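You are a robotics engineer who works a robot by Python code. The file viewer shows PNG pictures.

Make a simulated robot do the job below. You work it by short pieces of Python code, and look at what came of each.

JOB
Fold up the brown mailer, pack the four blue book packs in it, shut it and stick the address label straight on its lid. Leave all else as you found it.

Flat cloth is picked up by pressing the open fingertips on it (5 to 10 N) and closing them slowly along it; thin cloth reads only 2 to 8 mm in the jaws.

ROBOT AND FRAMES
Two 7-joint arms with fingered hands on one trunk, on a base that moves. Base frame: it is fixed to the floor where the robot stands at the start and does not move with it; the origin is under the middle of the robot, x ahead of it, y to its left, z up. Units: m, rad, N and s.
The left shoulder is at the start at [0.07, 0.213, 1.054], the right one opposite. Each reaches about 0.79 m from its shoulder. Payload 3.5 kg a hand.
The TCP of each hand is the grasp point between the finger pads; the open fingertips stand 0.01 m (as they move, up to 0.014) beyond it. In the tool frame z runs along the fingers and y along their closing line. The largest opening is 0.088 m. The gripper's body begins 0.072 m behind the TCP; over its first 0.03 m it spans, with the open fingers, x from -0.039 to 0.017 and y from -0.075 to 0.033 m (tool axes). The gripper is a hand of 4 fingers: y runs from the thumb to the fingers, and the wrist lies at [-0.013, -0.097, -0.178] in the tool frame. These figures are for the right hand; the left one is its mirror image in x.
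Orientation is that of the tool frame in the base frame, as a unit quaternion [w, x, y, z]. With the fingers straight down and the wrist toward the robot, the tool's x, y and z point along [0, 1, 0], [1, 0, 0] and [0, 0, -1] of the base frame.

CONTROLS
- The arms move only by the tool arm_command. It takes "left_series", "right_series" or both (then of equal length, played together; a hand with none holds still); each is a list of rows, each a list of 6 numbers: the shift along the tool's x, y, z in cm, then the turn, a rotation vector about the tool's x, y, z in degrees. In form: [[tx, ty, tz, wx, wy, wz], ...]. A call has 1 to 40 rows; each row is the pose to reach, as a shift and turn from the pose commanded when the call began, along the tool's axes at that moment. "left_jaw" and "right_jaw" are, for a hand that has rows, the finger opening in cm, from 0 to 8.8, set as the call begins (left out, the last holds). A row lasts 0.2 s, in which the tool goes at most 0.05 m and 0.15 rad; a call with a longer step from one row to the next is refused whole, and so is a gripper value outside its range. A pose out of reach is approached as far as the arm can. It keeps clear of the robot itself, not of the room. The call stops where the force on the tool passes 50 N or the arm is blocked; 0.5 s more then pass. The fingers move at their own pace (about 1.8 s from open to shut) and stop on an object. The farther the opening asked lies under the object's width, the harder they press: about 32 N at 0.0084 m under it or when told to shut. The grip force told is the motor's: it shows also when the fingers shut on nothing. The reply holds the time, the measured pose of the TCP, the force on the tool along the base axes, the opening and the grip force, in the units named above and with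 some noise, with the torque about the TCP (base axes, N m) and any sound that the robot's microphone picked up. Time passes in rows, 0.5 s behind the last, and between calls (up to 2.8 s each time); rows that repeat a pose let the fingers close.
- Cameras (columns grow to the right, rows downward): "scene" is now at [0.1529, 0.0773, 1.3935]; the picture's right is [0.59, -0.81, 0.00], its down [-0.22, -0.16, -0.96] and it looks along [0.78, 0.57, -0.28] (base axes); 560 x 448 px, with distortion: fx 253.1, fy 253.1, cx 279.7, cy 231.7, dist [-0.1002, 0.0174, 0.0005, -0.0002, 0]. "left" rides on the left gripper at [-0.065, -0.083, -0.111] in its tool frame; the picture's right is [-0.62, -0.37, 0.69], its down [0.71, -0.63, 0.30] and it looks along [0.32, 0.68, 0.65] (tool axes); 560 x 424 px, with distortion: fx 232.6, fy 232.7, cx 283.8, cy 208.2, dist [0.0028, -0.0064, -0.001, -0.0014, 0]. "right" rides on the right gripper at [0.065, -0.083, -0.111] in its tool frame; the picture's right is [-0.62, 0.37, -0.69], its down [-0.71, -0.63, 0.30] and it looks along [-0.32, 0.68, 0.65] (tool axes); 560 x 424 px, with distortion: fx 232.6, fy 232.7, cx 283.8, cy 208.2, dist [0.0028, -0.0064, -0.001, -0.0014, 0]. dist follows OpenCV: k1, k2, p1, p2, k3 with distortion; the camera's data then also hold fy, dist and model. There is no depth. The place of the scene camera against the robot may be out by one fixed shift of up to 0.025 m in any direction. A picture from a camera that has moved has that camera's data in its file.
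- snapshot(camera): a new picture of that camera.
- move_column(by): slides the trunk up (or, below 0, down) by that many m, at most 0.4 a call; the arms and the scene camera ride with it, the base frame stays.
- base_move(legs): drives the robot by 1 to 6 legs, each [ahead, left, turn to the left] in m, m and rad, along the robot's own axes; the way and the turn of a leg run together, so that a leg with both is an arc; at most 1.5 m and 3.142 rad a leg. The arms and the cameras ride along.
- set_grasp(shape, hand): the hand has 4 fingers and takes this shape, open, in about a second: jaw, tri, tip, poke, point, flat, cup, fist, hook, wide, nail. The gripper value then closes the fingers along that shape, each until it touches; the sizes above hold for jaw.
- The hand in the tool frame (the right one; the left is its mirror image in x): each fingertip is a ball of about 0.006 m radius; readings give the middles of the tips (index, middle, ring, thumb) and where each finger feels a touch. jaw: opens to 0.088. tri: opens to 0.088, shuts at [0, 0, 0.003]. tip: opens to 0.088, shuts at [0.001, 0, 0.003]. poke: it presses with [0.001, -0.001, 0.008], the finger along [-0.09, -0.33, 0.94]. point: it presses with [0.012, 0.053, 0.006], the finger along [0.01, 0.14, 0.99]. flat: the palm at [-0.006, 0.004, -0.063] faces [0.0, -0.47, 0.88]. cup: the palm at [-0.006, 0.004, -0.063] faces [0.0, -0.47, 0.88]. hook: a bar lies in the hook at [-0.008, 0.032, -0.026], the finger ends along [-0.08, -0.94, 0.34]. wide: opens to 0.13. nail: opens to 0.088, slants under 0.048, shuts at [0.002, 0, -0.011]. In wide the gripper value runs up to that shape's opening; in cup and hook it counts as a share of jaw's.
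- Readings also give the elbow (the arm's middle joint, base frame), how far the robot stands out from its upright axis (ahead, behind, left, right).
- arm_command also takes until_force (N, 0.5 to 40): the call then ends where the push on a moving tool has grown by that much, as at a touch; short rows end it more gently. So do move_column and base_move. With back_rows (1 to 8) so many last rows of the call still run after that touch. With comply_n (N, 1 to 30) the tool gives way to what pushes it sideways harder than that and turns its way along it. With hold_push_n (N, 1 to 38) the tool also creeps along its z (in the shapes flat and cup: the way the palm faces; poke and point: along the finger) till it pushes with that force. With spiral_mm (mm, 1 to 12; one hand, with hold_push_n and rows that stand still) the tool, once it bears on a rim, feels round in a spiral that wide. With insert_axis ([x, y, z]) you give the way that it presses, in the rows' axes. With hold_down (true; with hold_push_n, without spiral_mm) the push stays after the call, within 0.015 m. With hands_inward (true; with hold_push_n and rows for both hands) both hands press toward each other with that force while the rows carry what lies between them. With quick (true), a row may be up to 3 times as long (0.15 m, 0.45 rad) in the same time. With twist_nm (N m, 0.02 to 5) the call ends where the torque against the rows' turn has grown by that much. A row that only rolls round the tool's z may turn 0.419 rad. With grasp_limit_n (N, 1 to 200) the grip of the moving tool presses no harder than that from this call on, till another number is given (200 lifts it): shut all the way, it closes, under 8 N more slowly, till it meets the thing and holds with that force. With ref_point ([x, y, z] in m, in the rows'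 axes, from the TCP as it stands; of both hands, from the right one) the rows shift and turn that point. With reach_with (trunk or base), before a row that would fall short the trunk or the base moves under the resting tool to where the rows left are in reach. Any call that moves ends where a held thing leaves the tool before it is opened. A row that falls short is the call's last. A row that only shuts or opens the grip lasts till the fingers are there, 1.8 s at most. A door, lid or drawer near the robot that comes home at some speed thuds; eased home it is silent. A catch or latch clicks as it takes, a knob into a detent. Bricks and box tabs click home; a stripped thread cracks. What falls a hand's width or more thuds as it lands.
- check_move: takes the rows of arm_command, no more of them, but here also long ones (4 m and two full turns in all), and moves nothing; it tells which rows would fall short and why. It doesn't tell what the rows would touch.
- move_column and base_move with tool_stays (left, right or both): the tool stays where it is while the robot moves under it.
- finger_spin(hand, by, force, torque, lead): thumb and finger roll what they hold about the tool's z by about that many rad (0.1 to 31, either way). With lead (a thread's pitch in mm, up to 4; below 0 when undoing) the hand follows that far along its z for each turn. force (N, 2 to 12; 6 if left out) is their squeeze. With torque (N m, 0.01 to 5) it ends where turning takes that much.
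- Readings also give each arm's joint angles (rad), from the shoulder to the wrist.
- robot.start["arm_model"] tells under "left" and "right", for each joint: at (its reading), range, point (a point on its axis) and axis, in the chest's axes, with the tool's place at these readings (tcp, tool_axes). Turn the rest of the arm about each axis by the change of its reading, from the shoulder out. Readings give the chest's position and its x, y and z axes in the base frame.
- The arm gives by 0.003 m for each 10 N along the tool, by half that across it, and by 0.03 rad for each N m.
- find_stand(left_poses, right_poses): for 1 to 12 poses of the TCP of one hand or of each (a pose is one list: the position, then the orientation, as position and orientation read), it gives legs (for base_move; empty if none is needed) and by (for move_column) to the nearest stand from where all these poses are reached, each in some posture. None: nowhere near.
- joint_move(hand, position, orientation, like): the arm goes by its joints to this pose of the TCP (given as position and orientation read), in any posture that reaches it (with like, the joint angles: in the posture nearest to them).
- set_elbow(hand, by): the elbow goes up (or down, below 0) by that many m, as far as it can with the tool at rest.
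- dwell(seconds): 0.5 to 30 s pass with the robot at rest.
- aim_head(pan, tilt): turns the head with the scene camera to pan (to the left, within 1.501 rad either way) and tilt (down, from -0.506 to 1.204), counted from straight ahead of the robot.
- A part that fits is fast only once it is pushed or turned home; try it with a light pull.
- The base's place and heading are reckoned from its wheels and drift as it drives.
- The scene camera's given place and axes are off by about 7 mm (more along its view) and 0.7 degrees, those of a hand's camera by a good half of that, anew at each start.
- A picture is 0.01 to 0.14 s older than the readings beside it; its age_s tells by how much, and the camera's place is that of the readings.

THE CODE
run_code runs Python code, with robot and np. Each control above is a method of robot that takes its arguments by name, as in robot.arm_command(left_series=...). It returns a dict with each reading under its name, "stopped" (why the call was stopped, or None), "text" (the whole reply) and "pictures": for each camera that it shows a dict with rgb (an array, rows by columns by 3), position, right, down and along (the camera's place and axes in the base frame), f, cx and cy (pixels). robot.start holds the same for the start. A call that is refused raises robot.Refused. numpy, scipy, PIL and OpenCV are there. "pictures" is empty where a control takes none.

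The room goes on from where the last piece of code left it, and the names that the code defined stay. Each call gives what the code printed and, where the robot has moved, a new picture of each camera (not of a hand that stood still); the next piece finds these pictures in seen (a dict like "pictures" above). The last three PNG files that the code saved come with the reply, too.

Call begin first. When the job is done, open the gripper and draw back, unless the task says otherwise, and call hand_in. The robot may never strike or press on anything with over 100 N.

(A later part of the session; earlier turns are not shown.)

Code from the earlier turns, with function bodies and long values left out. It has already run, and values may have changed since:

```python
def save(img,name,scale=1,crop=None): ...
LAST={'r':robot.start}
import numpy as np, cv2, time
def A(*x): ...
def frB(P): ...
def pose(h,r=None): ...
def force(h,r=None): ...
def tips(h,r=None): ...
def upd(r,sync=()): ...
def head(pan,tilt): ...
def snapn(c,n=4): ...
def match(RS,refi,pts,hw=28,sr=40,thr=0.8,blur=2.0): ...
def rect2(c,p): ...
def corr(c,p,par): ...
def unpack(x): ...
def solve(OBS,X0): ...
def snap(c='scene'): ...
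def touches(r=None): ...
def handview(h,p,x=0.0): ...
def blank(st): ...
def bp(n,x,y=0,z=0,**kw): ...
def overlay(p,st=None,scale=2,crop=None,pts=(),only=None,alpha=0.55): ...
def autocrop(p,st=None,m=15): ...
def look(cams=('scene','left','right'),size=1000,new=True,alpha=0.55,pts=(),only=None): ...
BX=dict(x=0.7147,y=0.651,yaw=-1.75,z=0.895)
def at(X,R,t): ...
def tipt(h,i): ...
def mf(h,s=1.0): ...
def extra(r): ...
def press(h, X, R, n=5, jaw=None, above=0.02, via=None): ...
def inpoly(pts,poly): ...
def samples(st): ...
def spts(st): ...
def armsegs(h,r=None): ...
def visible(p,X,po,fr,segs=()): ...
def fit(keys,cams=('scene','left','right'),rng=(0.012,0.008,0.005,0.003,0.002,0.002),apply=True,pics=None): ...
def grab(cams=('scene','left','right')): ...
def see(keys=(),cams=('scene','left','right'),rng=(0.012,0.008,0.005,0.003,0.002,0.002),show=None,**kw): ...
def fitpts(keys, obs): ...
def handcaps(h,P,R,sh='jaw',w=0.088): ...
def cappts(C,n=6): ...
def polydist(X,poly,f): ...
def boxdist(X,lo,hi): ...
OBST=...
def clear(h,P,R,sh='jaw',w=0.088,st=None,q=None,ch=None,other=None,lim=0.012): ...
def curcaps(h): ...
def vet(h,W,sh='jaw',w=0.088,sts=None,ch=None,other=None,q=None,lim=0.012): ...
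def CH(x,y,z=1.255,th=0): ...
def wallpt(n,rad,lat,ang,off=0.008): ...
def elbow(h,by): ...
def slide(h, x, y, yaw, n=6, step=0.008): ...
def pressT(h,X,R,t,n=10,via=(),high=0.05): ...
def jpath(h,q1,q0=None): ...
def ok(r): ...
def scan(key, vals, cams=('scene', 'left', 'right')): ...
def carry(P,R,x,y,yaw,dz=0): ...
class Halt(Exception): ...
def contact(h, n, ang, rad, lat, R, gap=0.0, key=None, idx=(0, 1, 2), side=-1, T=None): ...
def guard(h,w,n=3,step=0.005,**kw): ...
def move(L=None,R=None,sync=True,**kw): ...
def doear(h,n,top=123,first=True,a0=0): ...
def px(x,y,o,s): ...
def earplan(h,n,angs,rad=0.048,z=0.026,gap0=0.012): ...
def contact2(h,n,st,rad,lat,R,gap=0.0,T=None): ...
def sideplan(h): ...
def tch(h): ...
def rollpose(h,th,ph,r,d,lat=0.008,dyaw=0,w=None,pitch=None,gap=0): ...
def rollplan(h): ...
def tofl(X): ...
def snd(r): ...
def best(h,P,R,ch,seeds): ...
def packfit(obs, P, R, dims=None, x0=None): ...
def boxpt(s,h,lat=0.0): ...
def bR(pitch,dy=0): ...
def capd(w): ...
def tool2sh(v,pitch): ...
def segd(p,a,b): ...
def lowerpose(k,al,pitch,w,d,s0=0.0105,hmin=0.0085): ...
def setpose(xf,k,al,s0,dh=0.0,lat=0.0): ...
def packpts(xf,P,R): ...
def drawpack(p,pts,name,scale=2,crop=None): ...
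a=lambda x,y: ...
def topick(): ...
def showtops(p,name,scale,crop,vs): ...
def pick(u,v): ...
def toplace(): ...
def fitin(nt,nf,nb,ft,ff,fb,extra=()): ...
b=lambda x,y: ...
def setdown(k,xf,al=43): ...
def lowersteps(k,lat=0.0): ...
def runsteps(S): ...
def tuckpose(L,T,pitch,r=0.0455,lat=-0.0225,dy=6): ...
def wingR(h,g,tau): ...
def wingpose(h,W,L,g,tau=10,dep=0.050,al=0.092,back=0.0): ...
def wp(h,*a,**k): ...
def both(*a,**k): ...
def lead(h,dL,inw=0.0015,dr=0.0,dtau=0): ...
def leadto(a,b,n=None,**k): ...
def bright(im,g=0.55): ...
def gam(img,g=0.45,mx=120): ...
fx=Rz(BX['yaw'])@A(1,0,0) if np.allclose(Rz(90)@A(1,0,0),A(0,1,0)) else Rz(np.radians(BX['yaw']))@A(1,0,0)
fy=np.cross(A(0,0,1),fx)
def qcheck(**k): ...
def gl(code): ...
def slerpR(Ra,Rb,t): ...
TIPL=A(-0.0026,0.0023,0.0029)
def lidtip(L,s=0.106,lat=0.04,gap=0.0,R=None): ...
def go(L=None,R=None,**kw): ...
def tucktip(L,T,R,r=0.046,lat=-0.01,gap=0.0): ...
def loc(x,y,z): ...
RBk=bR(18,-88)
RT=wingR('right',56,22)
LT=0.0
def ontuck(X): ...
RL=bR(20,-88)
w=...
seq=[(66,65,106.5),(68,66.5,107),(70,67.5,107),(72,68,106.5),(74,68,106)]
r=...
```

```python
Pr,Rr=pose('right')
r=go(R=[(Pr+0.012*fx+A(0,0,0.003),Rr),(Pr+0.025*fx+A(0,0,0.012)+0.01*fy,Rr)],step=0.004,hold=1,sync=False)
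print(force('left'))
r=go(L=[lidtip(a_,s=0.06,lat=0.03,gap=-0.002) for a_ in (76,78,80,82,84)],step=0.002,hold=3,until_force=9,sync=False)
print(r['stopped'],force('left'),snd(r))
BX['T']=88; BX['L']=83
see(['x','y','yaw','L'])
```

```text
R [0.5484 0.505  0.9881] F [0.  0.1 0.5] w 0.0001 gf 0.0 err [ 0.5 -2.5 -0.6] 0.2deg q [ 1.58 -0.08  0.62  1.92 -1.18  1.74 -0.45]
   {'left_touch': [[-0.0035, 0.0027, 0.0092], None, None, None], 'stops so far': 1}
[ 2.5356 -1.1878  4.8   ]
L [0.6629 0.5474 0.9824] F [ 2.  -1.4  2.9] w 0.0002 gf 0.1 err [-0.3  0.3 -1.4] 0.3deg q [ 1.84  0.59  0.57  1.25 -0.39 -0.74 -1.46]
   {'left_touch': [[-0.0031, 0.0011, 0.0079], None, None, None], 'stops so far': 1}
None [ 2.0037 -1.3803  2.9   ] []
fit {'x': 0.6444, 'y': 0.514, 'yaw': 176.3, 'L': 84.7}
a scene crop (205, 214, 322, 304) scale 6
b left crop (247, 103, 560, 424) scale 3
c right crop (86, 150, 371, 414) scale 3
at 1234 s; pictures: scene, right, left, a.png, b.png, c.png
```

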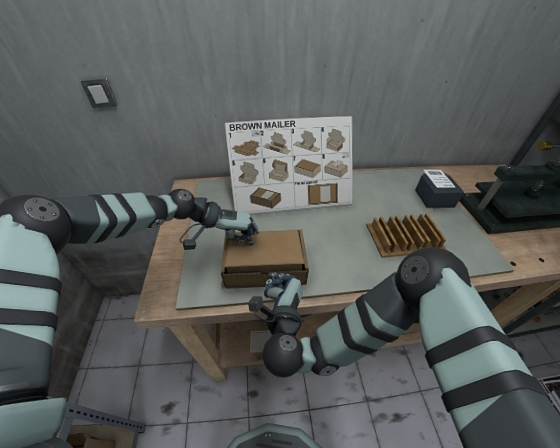

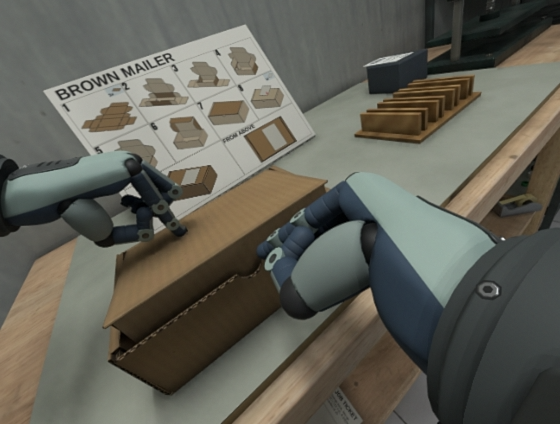

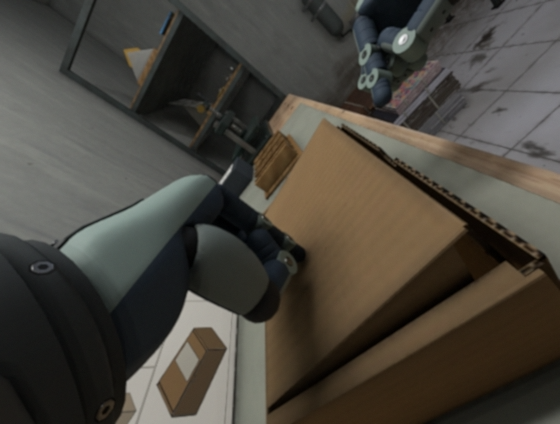

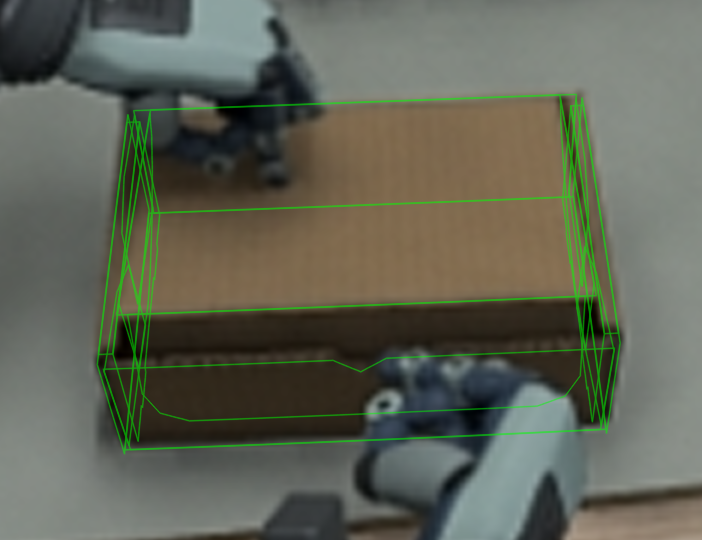

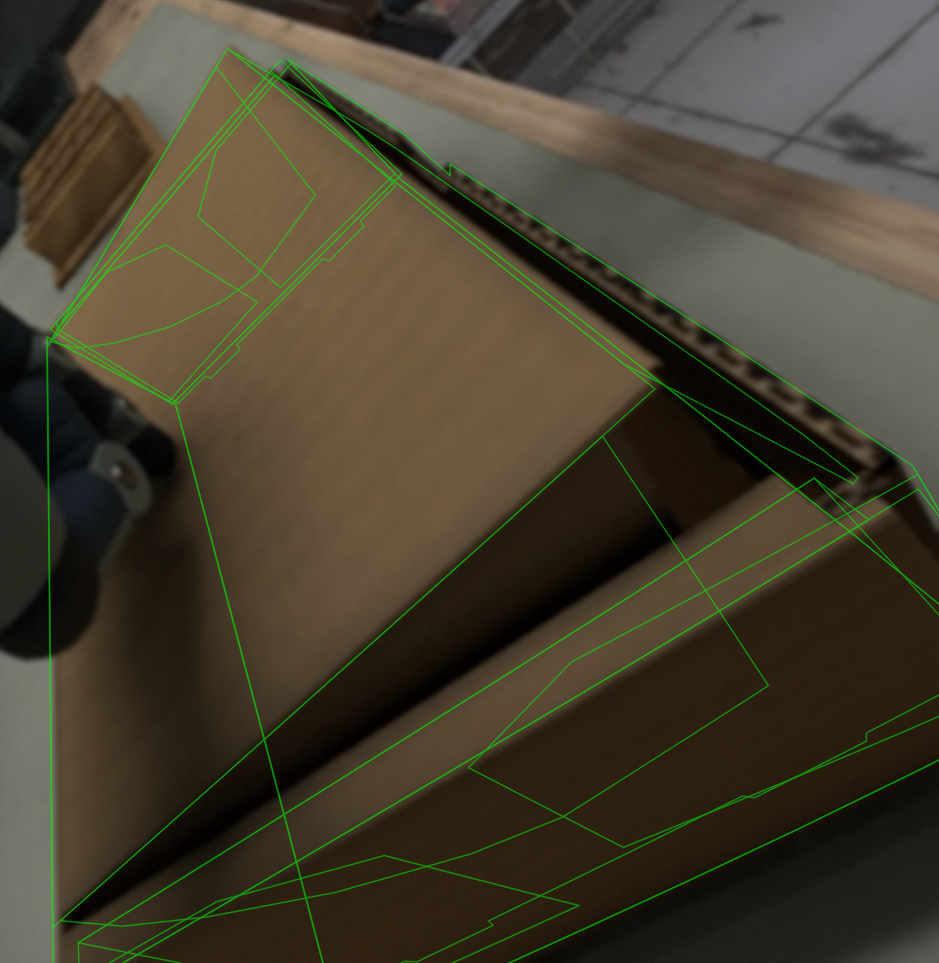

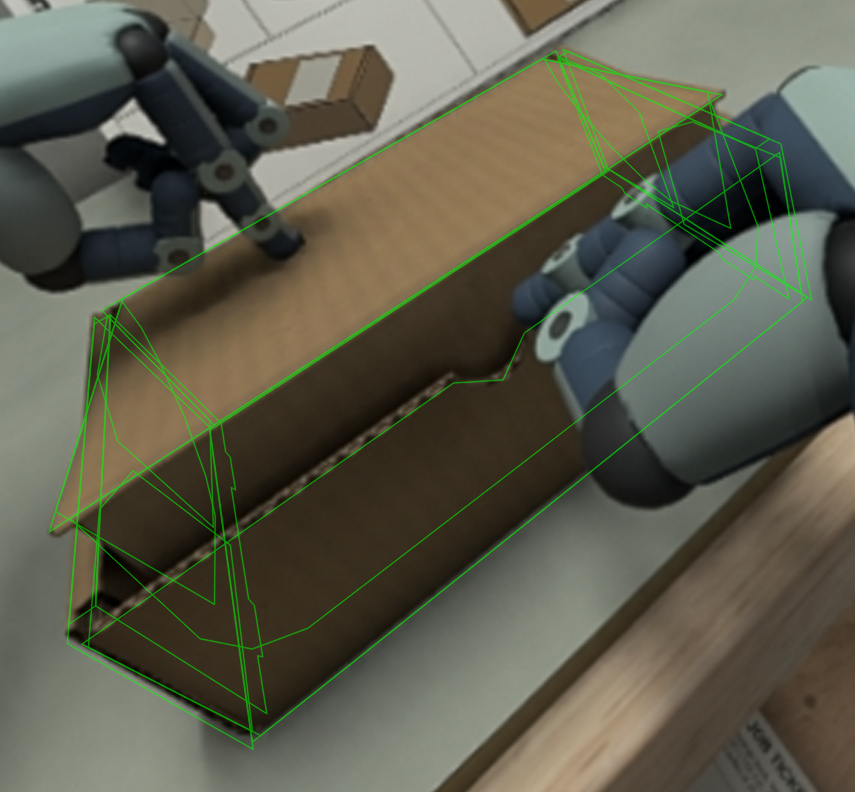

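```python
r=go(L=[lidtip(84,s=0.06,lat=0.03,gap=0.012),lidtip(80,s=0.118,lat=0.0,gap=0.014)],step=0.015,hold=2,sync=False)
see(['x','y','yaw','L'])
for a_ in (84,88,91,93,95,97):
    r=move(L=[lidtip(a_,s=0.118,lat=0.0)],step=0.002,hold=3,until_force=8,sync=False)
    print(a_,r['stopped'],r.get('left_mean force'),'tip z',tofl(tips('left')[0])[2],snd(r))
    if r['stopped'] or force('left')[2]>9: break
```

```text
L [0.6123 0.5207 1.0134] F [-0.3  0.7  0.1] w 0.0002 gf 0.0 err [ 1.5  1.3 -3.7] 0.2deg q [ 2.04  0.61  0.5   1.58 -0.33 -0.55 -1.46]
   {'stops so far': 1}
fit {'x': 0.6457, 'y': 0.5145, 'yaw': 176.4, 'L': 85.4}
a scene crop (205, 213, 322, 303) scale 6
b left crop (241, 169, 560, 424) scale 3
c right crop (88, 150, 369, 413) scale 3
L [0.6069 0.5205 0.9937] F [ 0.1 -0.2  0.2] w 0.0002 gf 0.1 err [ 0.3  0.3 -1.9] 0.2deg q [ 1.99  0.6   0.49  1.58 -0.35 -0.52 -1.49]
   {'stops so far': 1}
84 None [0.03, 0.03, 0.38] tip z 0.0969027275470463 []
L [0.6071 0.5224 0.9864] F [-0.2  0.5  0.5] w 0.0002 gf 0.1 err [ 2.2  2.1 -1.1] 0.1deg q [ 1.98  0.6   0.49  1.57 -0.36 -0.51 -1.5 ]
   {'left_touch': [[-0.0028, 0.0011, 0.0077], None, None, None], 'stops so far': 1}
88 None [0.62, -0.19, 1.37] tip z 0.08868639625688123 []
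L [0.6037 0.521  0.9796] F [ 0.6 -1.1  1.4] w 0.0002 gf 0.0 err [-0.3  0.7 -1.8] 0.2deg q [ 1.96  0.6   0.49  1.57 -0.37 -0.5  -1.5 ]
   {'left_touch': [[-0.0038, 0.0024, 0.0083], None, None, None], 'stops so far': 1}
91 None [0.74, -0.4, 1.43] tip z 0.08265829065192175 []
L [0.604  0.5201 0.9748] F [-0.5 -0.3  0.9] w 0.0002 gf 0.0 err [ 0.3 -0.3 -2.5] 0.2deg q [ 1.95  0.59  0.49  1.57 -0.37 -0.5  -1.5 ]
   {'left_touch': [[-0.0033, -0.0004, 0.0078], None, None, None], 'stops so far': 1}
93 None [0.31, 0.02, 1.91] tip z 0.07707809769130712 []
L [0.6027 0.5206 0.9716] F [ 0.4 -0.5  1.2] w 0.0002 gf 0.1 err [-0.7  0.2 -1.5] 0.2deg q [ 1.94  0.59  0.49  1.56 -0.38 -0.49 -1.51]
   {'left_touch': [[-0.0035, 0.0039, 0.0086], None, None, None], 'stops so far': 1}
95 None [0.14, 0.22, 1.34] tip z 0.07497876708008953 []
L [0.6038 0.5198 0.9689] F [ 0.3 -1.   3.9] w 0.0002 gf 0.0 err [ 0.5 -0.6 -0.1] 0.4deg q [ 1.93  0.59  0.49  1.56 -0.38 -0.49 -1.52]
   {'left_touch': [[-0.003, -0.0006, 0.0071], None, None, None], 'stops so far': 1}
97 None [0.86, -0.97, 4.09] tip z 0.07184511090337396 []
at 1247 s; pictures: scene, left, a.png, b.png, c.png
```

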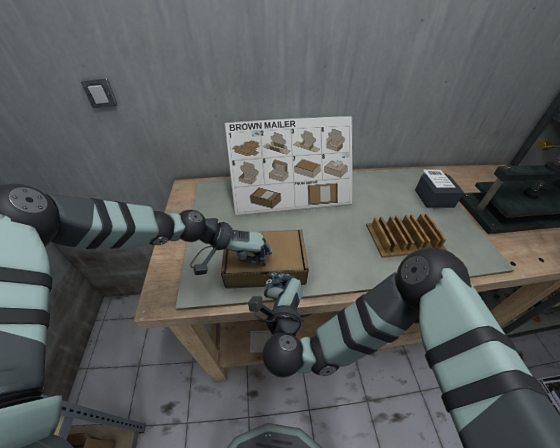

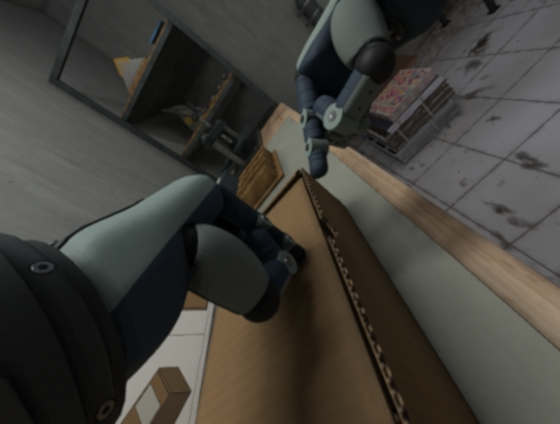

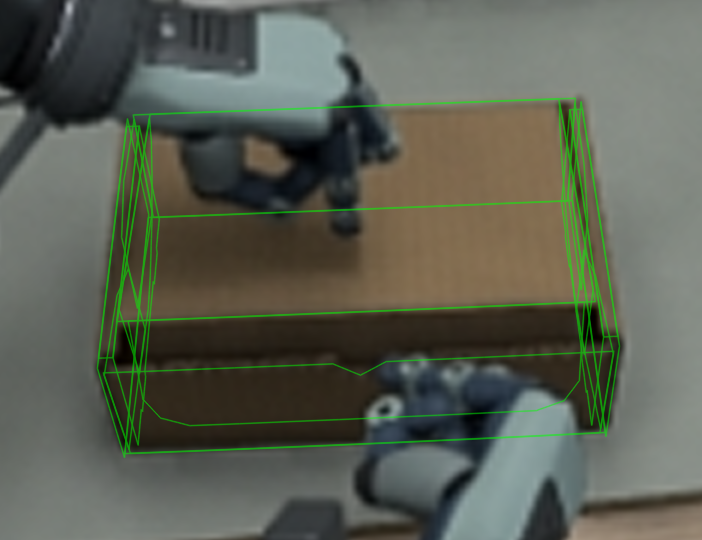

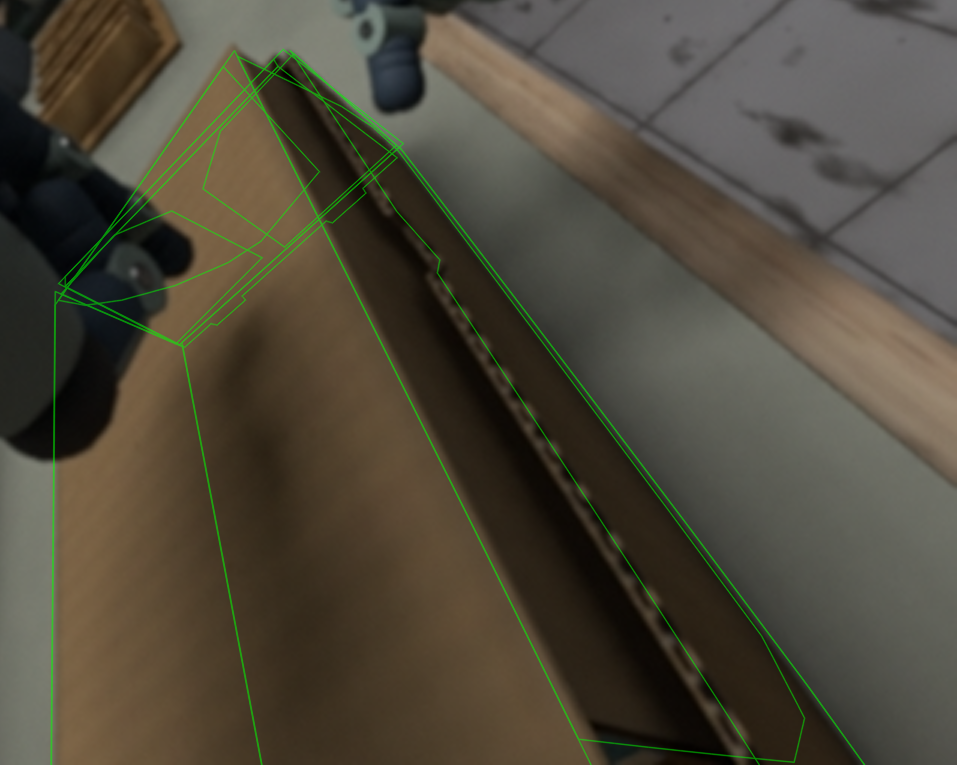

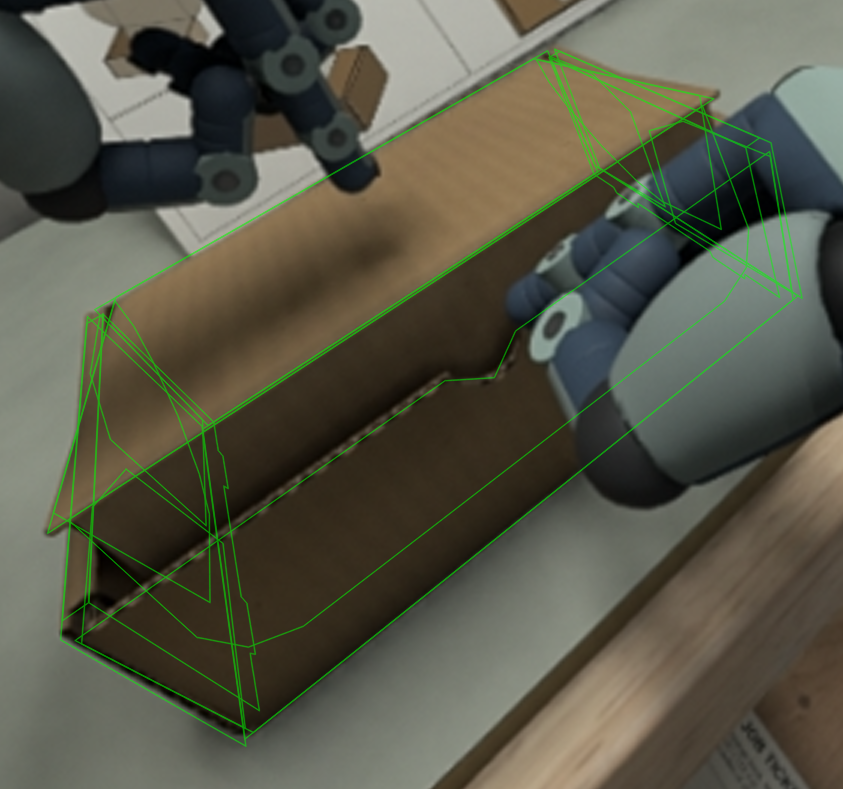

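```python
r=go(L=[lidtip(94,s=0.118,lat=0.0,gap=0.01),(lidtip(94,s=0.118,lat=0.0,gap=0.0)[0]+A(0.02,0.08,0.08),RL)],step=0.015,hold=3)
upd(robot.dwell(seconds=3))
BX['L']=94; BX['T']=80
see(['x','y','yaw','L'])
print({k:round(float(BX[k]),4) for k in ('x','y','yaw','B','L','T','F')})
pl=snapn('left'); pr=snapn('right'); ps=snapn('scene')
save(gam(pl['rgb'],0.7,190),'l.png',3,(230,100,560,424)); save(gam(pr['rgb'],0.7,190),'r.png',3,(60,140,380,424)); save(ps['rgb'],'s.png',7,(200,205,330,305))
```

```text
L [0.623  0.6015 1.0516] F [-1.2 -0.2 -0.1] w 0.0002 gf 0.0 err [-0.5  1.2 -3.6] 0.3deg q [ 2.2   0.77  0.4   1.58 -0.3  -0.75 -1.5 ]
   {'stops so far': 1}
fit {'x': 0.6464, 'y': 0.5154, 'yaw': 176.8, 'L': 97.5}
a scene crop (205, 213, 322, 303) scale 6
b left crop (264, 157, 498, 416) scale 4
c right crop (92, 151, 368, 413) scale 3
{'x': 0.6464, 'y': 0.5154, 'yaw': 176.8433, 'B': 86.2809, 'L': 97.5336, 'T': 80.0, 'F': 87.0}
at 1253 s; pictures: scene, left, l.png, r.png, s.png
```

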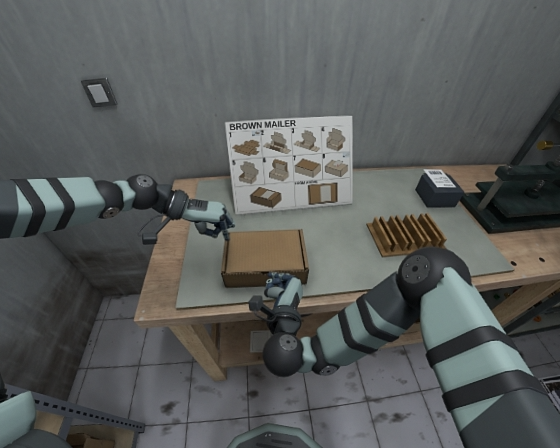

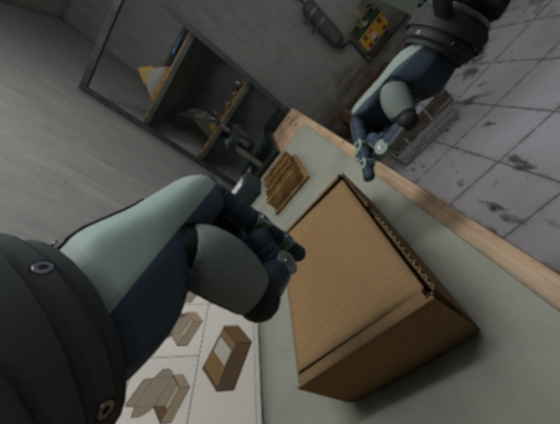

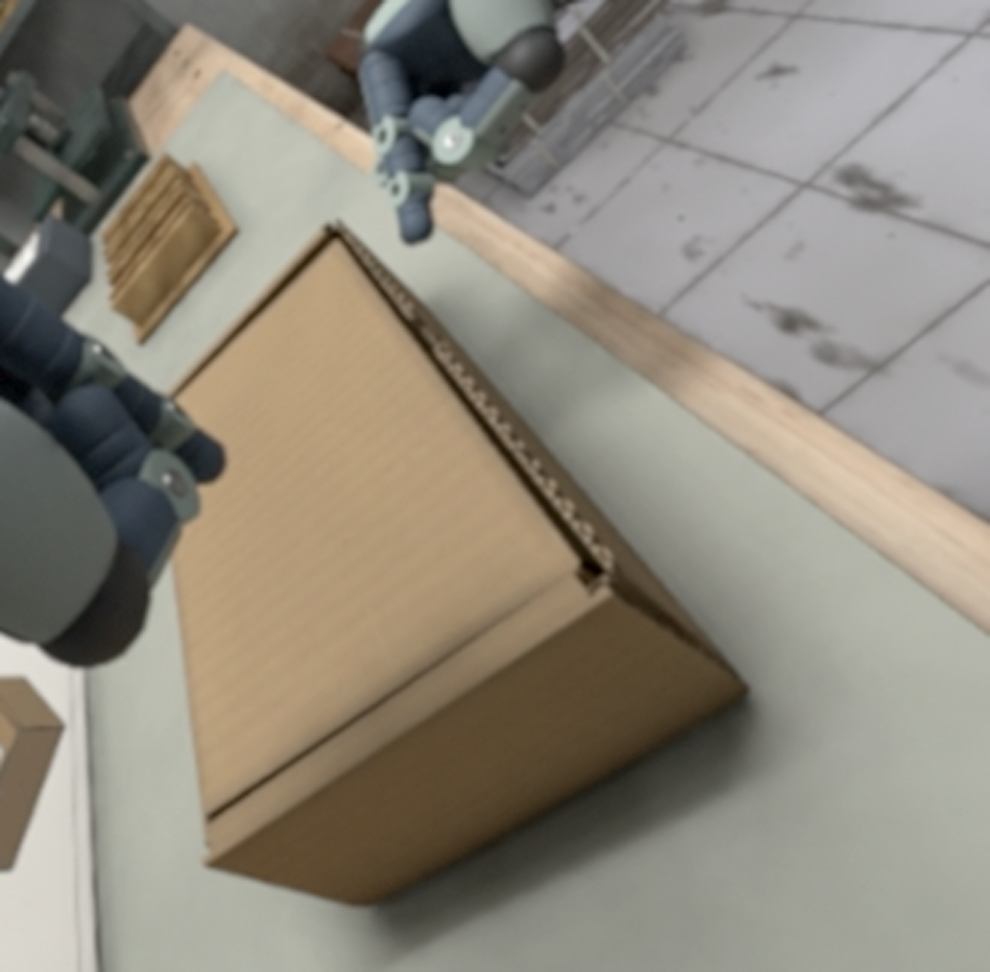

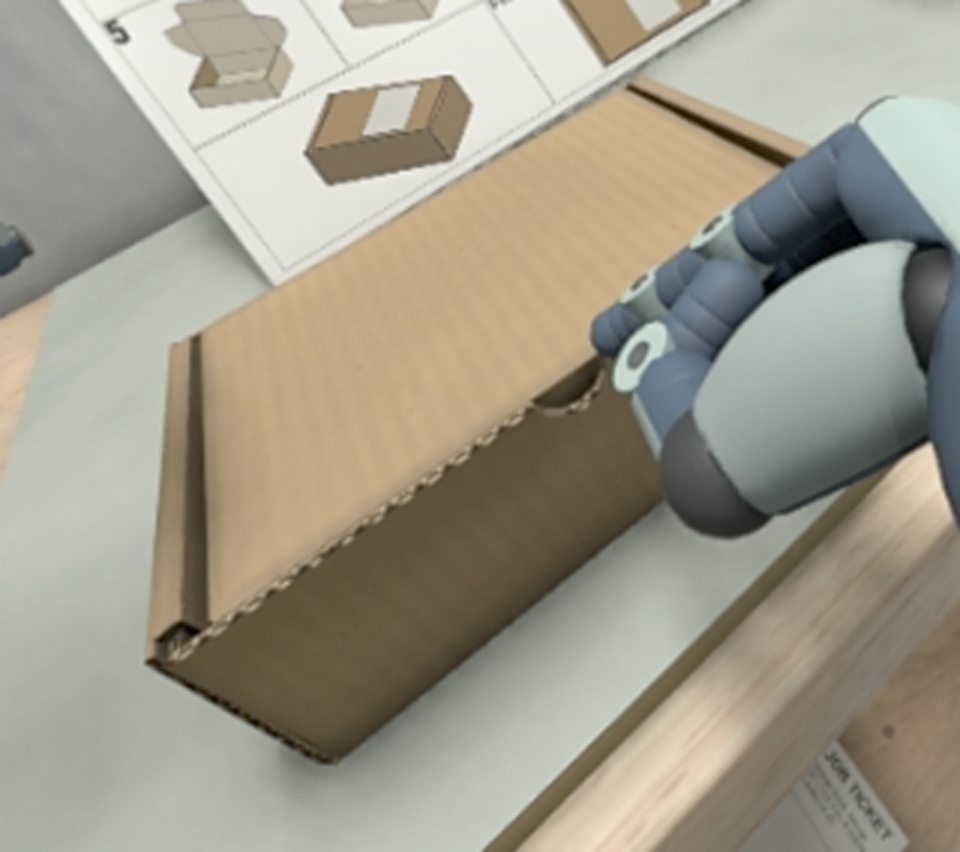

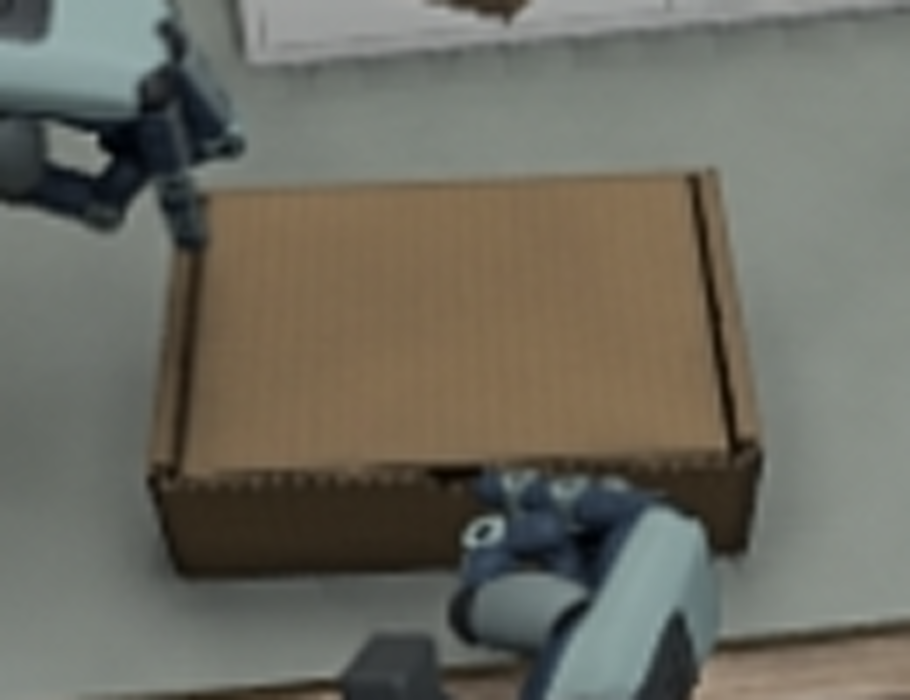

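```python
Pr,Rr=pose('right')
RC=wingR('right',58,8)
w=[(Pr+A(0,-0.05,0.07),Rr),(A(0.66,0.34,1.07),RC),(A(0.79,0.27,1.02),RC)]
vet('right',w,'poke',w=0.0,lim=0.03)
r=go(R=w,hold=3)
pc1=snapn('right',8); save(pc1['rgb'],'r.png',2)
```

```text
0 [0.548 0.455 1.058] ok [ 1.7  0.1  0.7  2.1 -1.2  1.7 -0.6] m0.23 {}
1 [0.66 0.34 1.07] ok [ 1.5  0.6  1.   1.8 -0.6  1.1 -0.2] m0.73 {}
2 [0.79 0.27 1.02] ok [ 1.4  0.3  1.1  0.9 -0.3  0.5  0.1] m0.71 {}
R [0.79  0.268 1.02 ] F [-0.4 -0.4  0.6] w 0.0001 gf 0.0 err [-0. -2.  0.] 0.3deg q [ 1.22  0.35  1.46  0.93 -0.33  0.47 -0.18]
   {'stops so far': 1}
at 1257 s; pictures: scene, right, r.png
```

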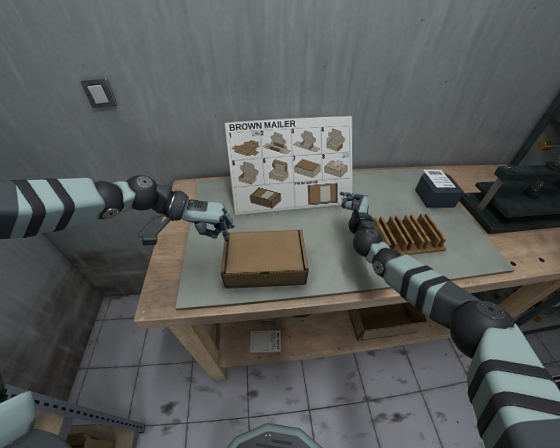

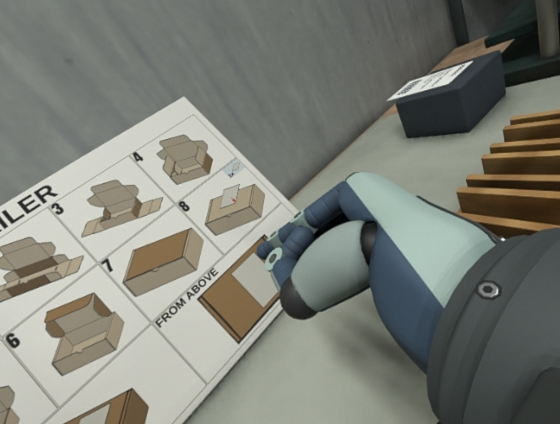

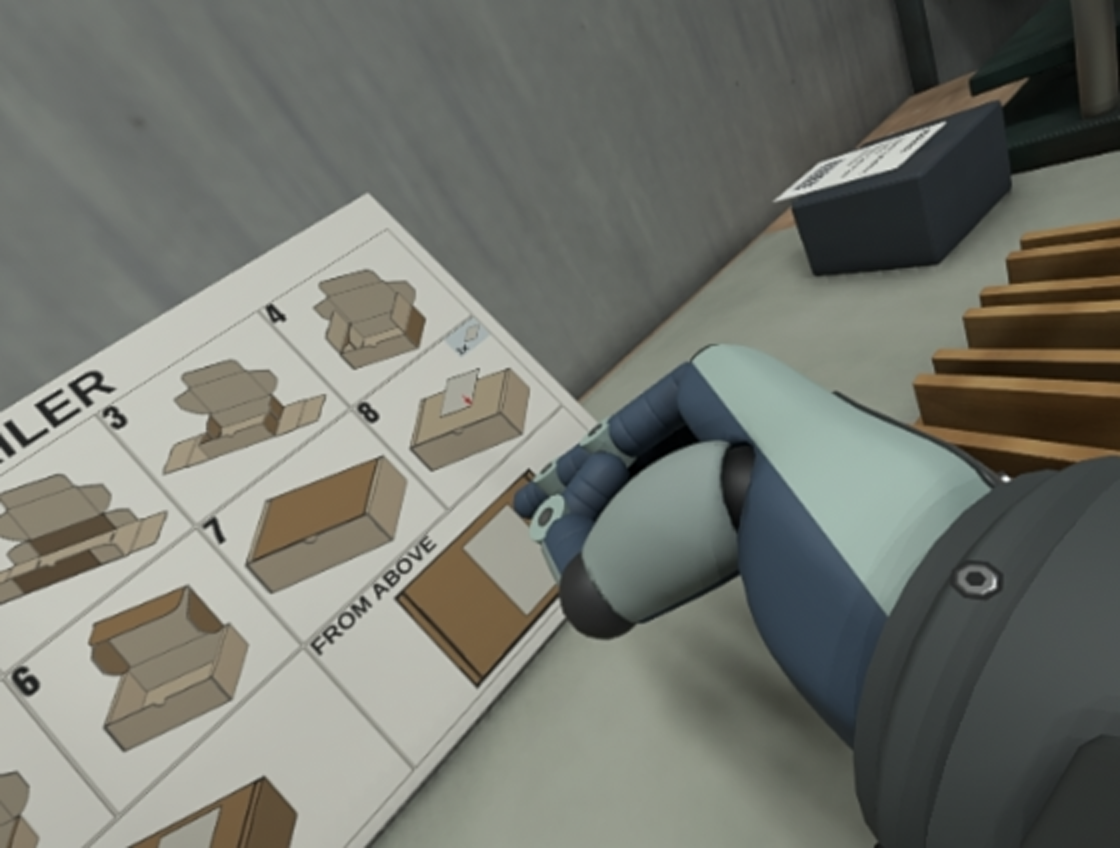

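```python
w=[(A(0.80,0.17,1.03),RC)]
vet('right',w,'poke',w=0.0,lim=0.03)
r=go(R=w,hold=3)
pc2=snapn('right',8); save(pc2['rgb'],'r.png',2)
```

```text
0 [0.8  0.17 1.03] ok [ 1.2  0.4  1.5  0.6 -0.3  0.2 -0.1] m0.59 {'wrist|rack': -14, 'palm|rack': -7, 'rng0|rack': -6, 'rng1|rack': -6, 'rngT|rack': -5, 'fore|rack': -2}
R [0.8013 0.1693 1.0294] F [ 0.2 -0.4  0.1] w 0.0001 gf 0.0 err [ 1.3 -0.7 -0.6] 0.2deg q [ 1.25  0.35  1.46  0.61 -0.26  0.16 -0.07]
   {'stops so far': 1}
at 1259 s; pictures: scene, right, r.png
```

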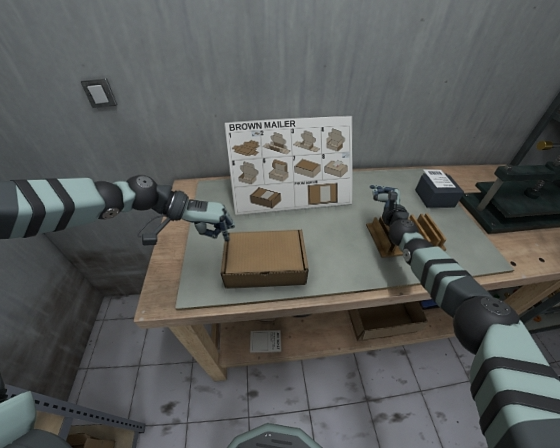

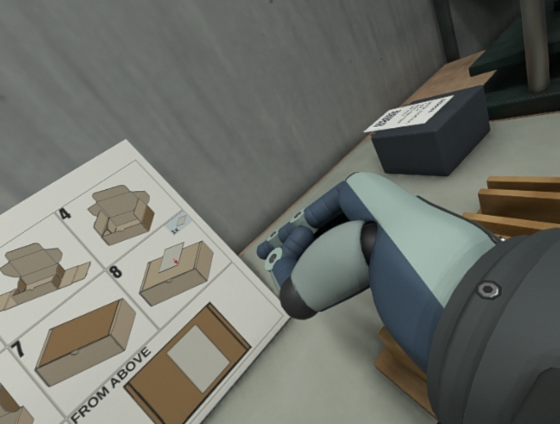

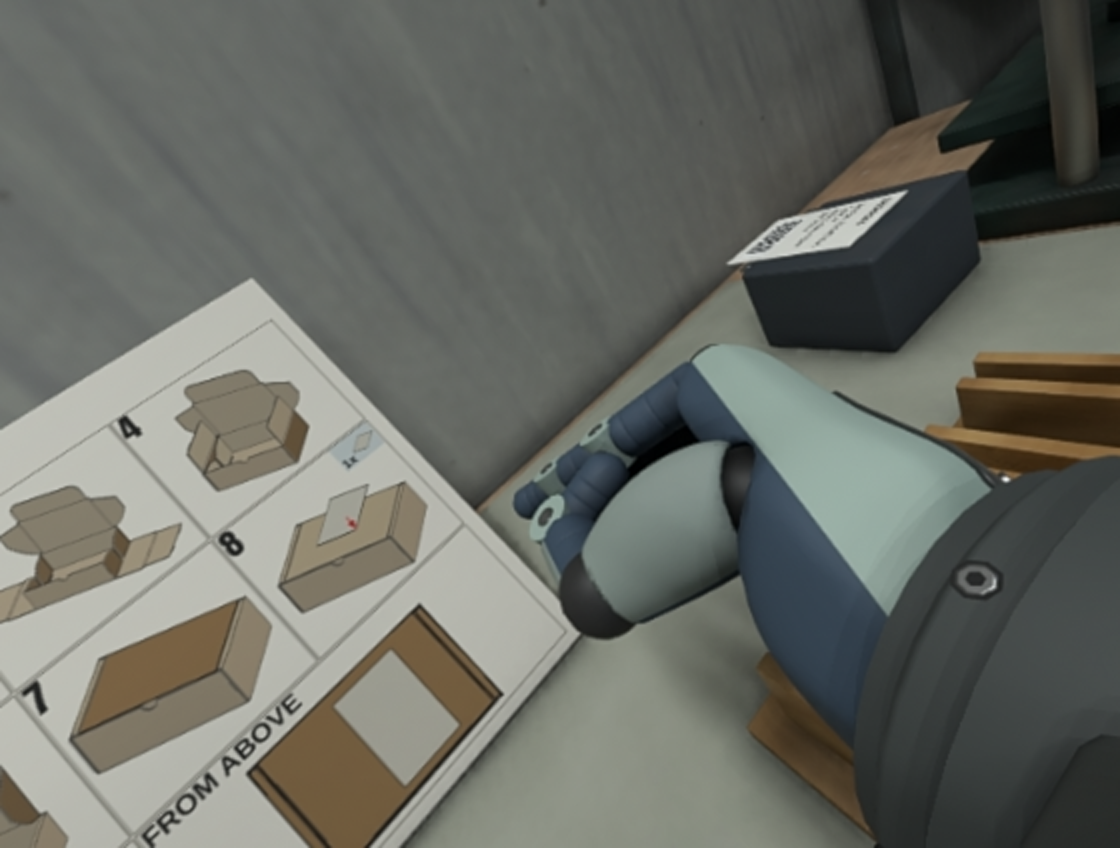

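```python
print(OBST)
r=go(R=[(A(0.795,0.205,1.005),RC)],hold=3)
pc3=snapn('right',8); save(pc3['rgb'],'r.png',4,(80,220,320,424))
```

```text
{'bench': ((0.512, -0.9, 0.75), (1.2, 0.86, 0.888)), 'mat': ((0.536, -0.2, 0.88), (1.1, 0.762, 0.893)), 'rack': ((0.62, -0.05, 0.89), (0.8, 0.155, 1.012)), 'shelf': ((-0.7, 1.17, 0), (0.36, 1.7, 1.8))}
R [0.7925 0.2048 1.0062] F [1.3 0.3 0.2] w 0.0001 gf 0.1 err [-2.5 -0.2  1.2] 0.2deg q [ 1.2   0.35  1.48  0.73 -0.32  0.27 -0.14]
   {'stops so far': 1}
at 1260 s; pictures: scene, right, r.png
```

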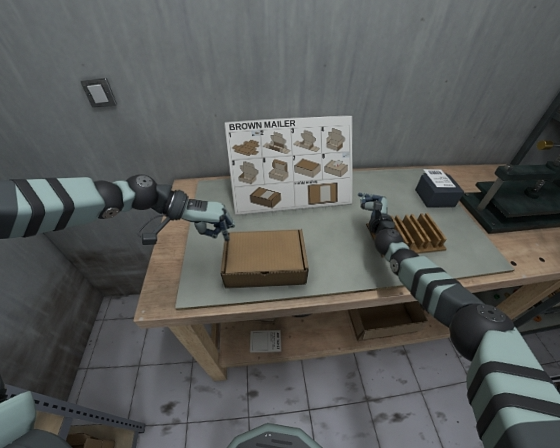

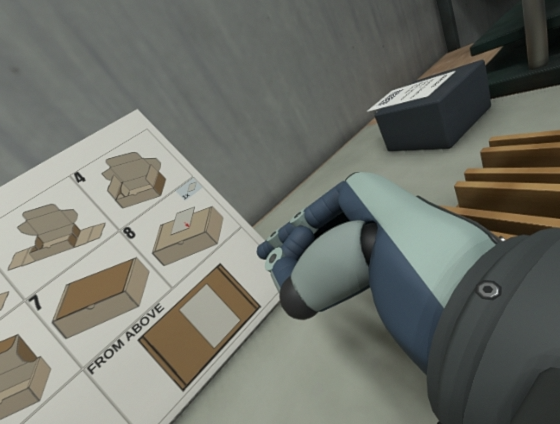

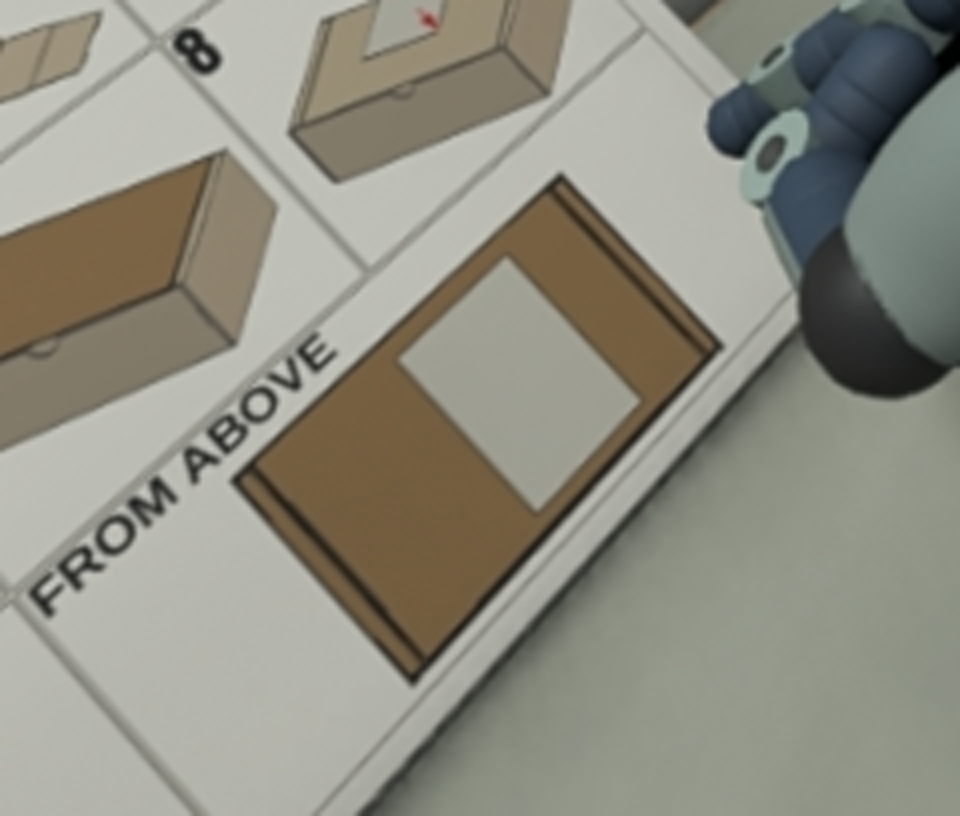

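```python
OBST['rack']=((0.62,-0.05,0.89),(0.8,0.175,0.945))
src=np.float32([[233,481],[560,175],[721,346],[412,684]])
Wd,Dd=0.222,0.140
dst=np.float32([[-Wd/2,Dd/2],[Wd/2,Dd/2],[Wd/2,-Dd/2],[-Wd/2,-Dd/2]])
Hh=cv2.getPerspectiveTransform(src,dst)
lab=cv2.perspectiveTransform(np.float32([[[397,359],[508,253],[642,402],[537,515]]]),Hh)[0]
print(lab*1000, lab.mean(0)*1000)
print(np.round([tofl(x) for x in blank(BX)[0]['Oa']],4))
save(pc1['rgb'],'l1.png',7,(380,30,520,150)); save(pc2['rgb'],'l2.png',7,(355,70,495,190)); save(pc3['rgb'],'l3.png',7,(360,45,500,165))
```

```text
[[-17.7303  57.1379]
 [ 60.5952  57.4135]
 [ 58.8834 -58.2955]
 [-18.3404 -58.1684]] [20.852  -0.4781]
[[ 0.0705  0.108   0.    ]
 [ 0.0705  0.108   0.071 ]
 [-0.0705  0.108   0.071 ]
 [-0.0705  0.108   0.    ]]
at 1260 s; pictures: l1.png, l2.png, l3.png
```

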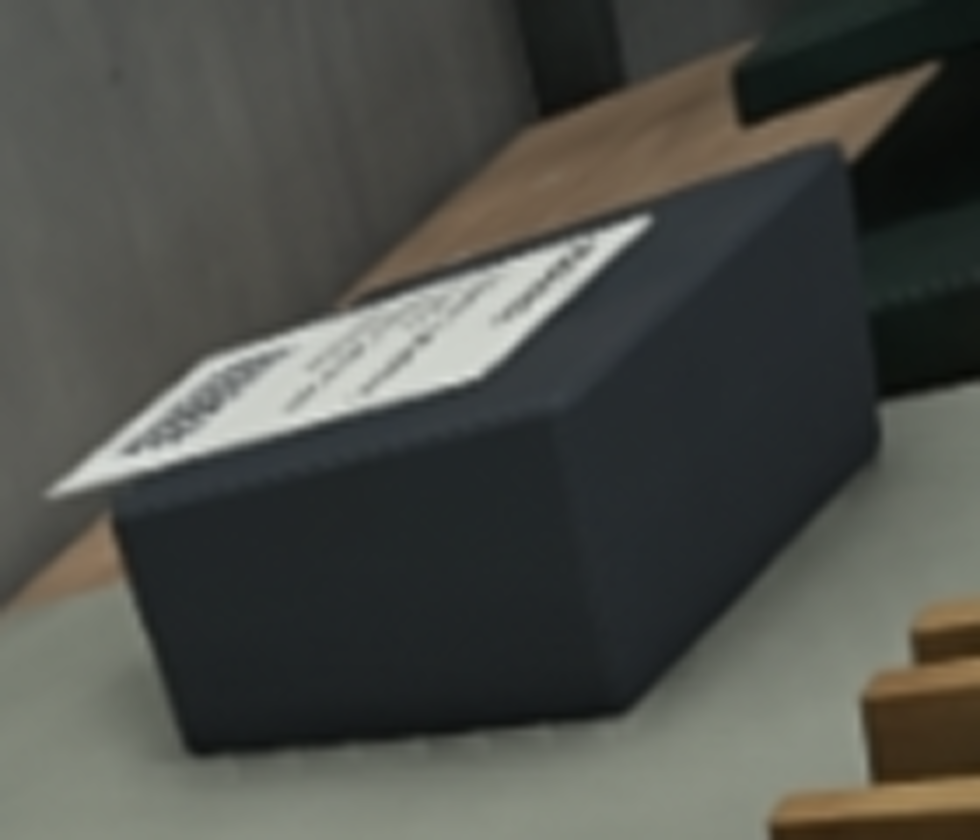

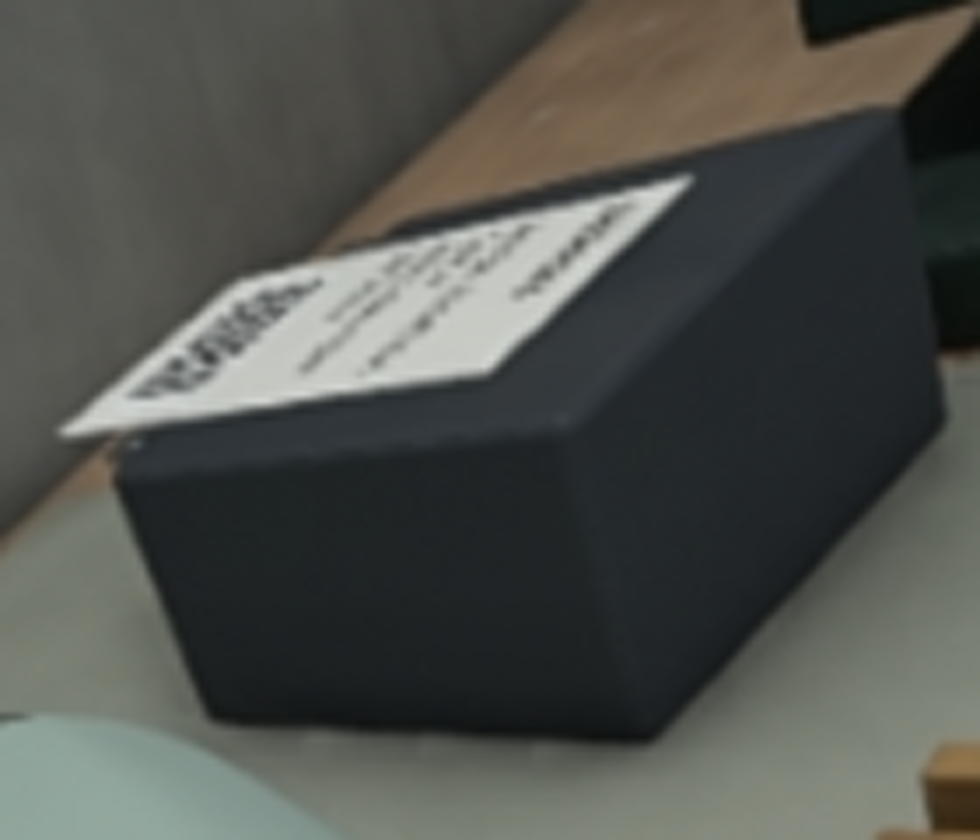

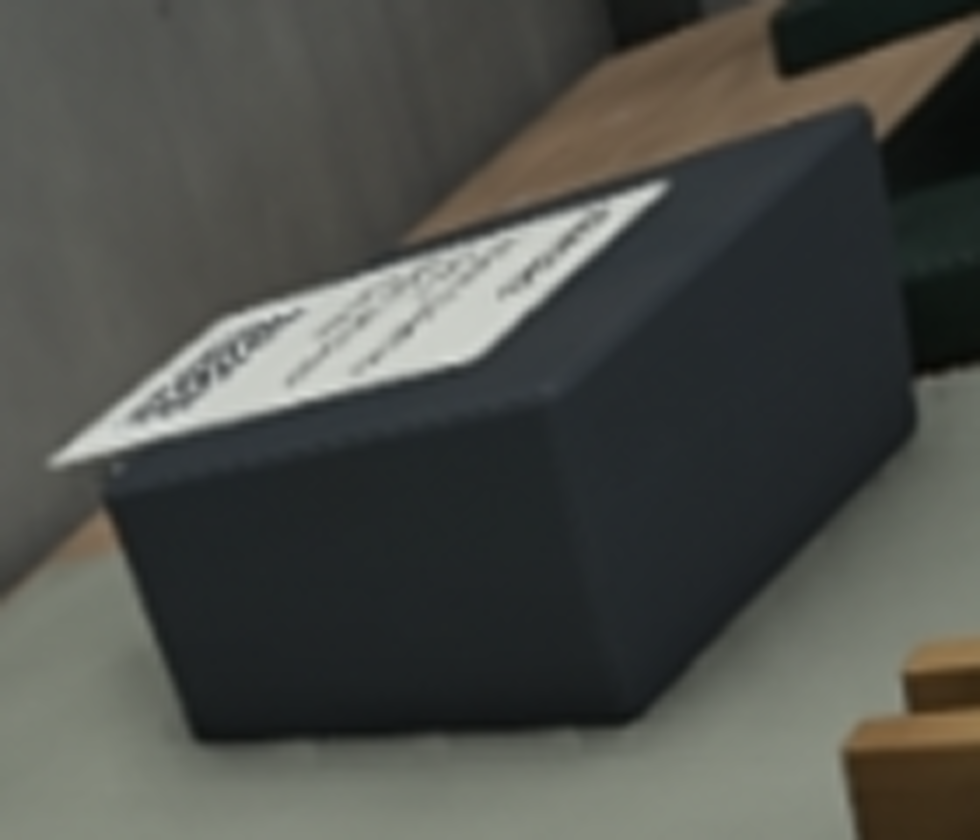

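```python
Pr,Rr=pose('right'); Pl,Rl=pose('left')
wr=[(Pr+A(-0.05,0,0.06),Rr),(A(0.56,0.22,1.09),Rr)]
wl=[(A(0.56,0.62,1.13),Rl)]
go(R=wr,hold=1); go(L=wl,hold=1)
head(-0.9,0.8); ps1=snapn('scene'); save(ps1['rgb'],'s1.png',2)
head(-0.5,0.55); ps2=snapn('scene'); save(ps2['rgb'],'s2.png',2)
print(LAST['r']['stands out'])
```

```text
R [0.562  0.2224 1.0919] F [-0.2 -0.   0.3] w 0.0001 gf 0.1 err [2.  2.4 1.9] 0.0deg q [ 1.23  1.16  1.38  2.15 -0.6   0.79 -0.52]
   {'stops so far': 1}
L [0.5597 0.6185 1.1293] F [ 0.6  0.2 -0.2] w 0.0002 gf 0.0 err [-0.3 -1.5 -0.7] 0.0deg q [ 2.64  0.87  0.23  1.88 -0.17 -0.75 -1.46]
   {'stops so far': 1}
[0.583, 0.265, 0.511, 0.539]
at 1268 s; pictures: scene, right, left, s1.png, s2.png
```

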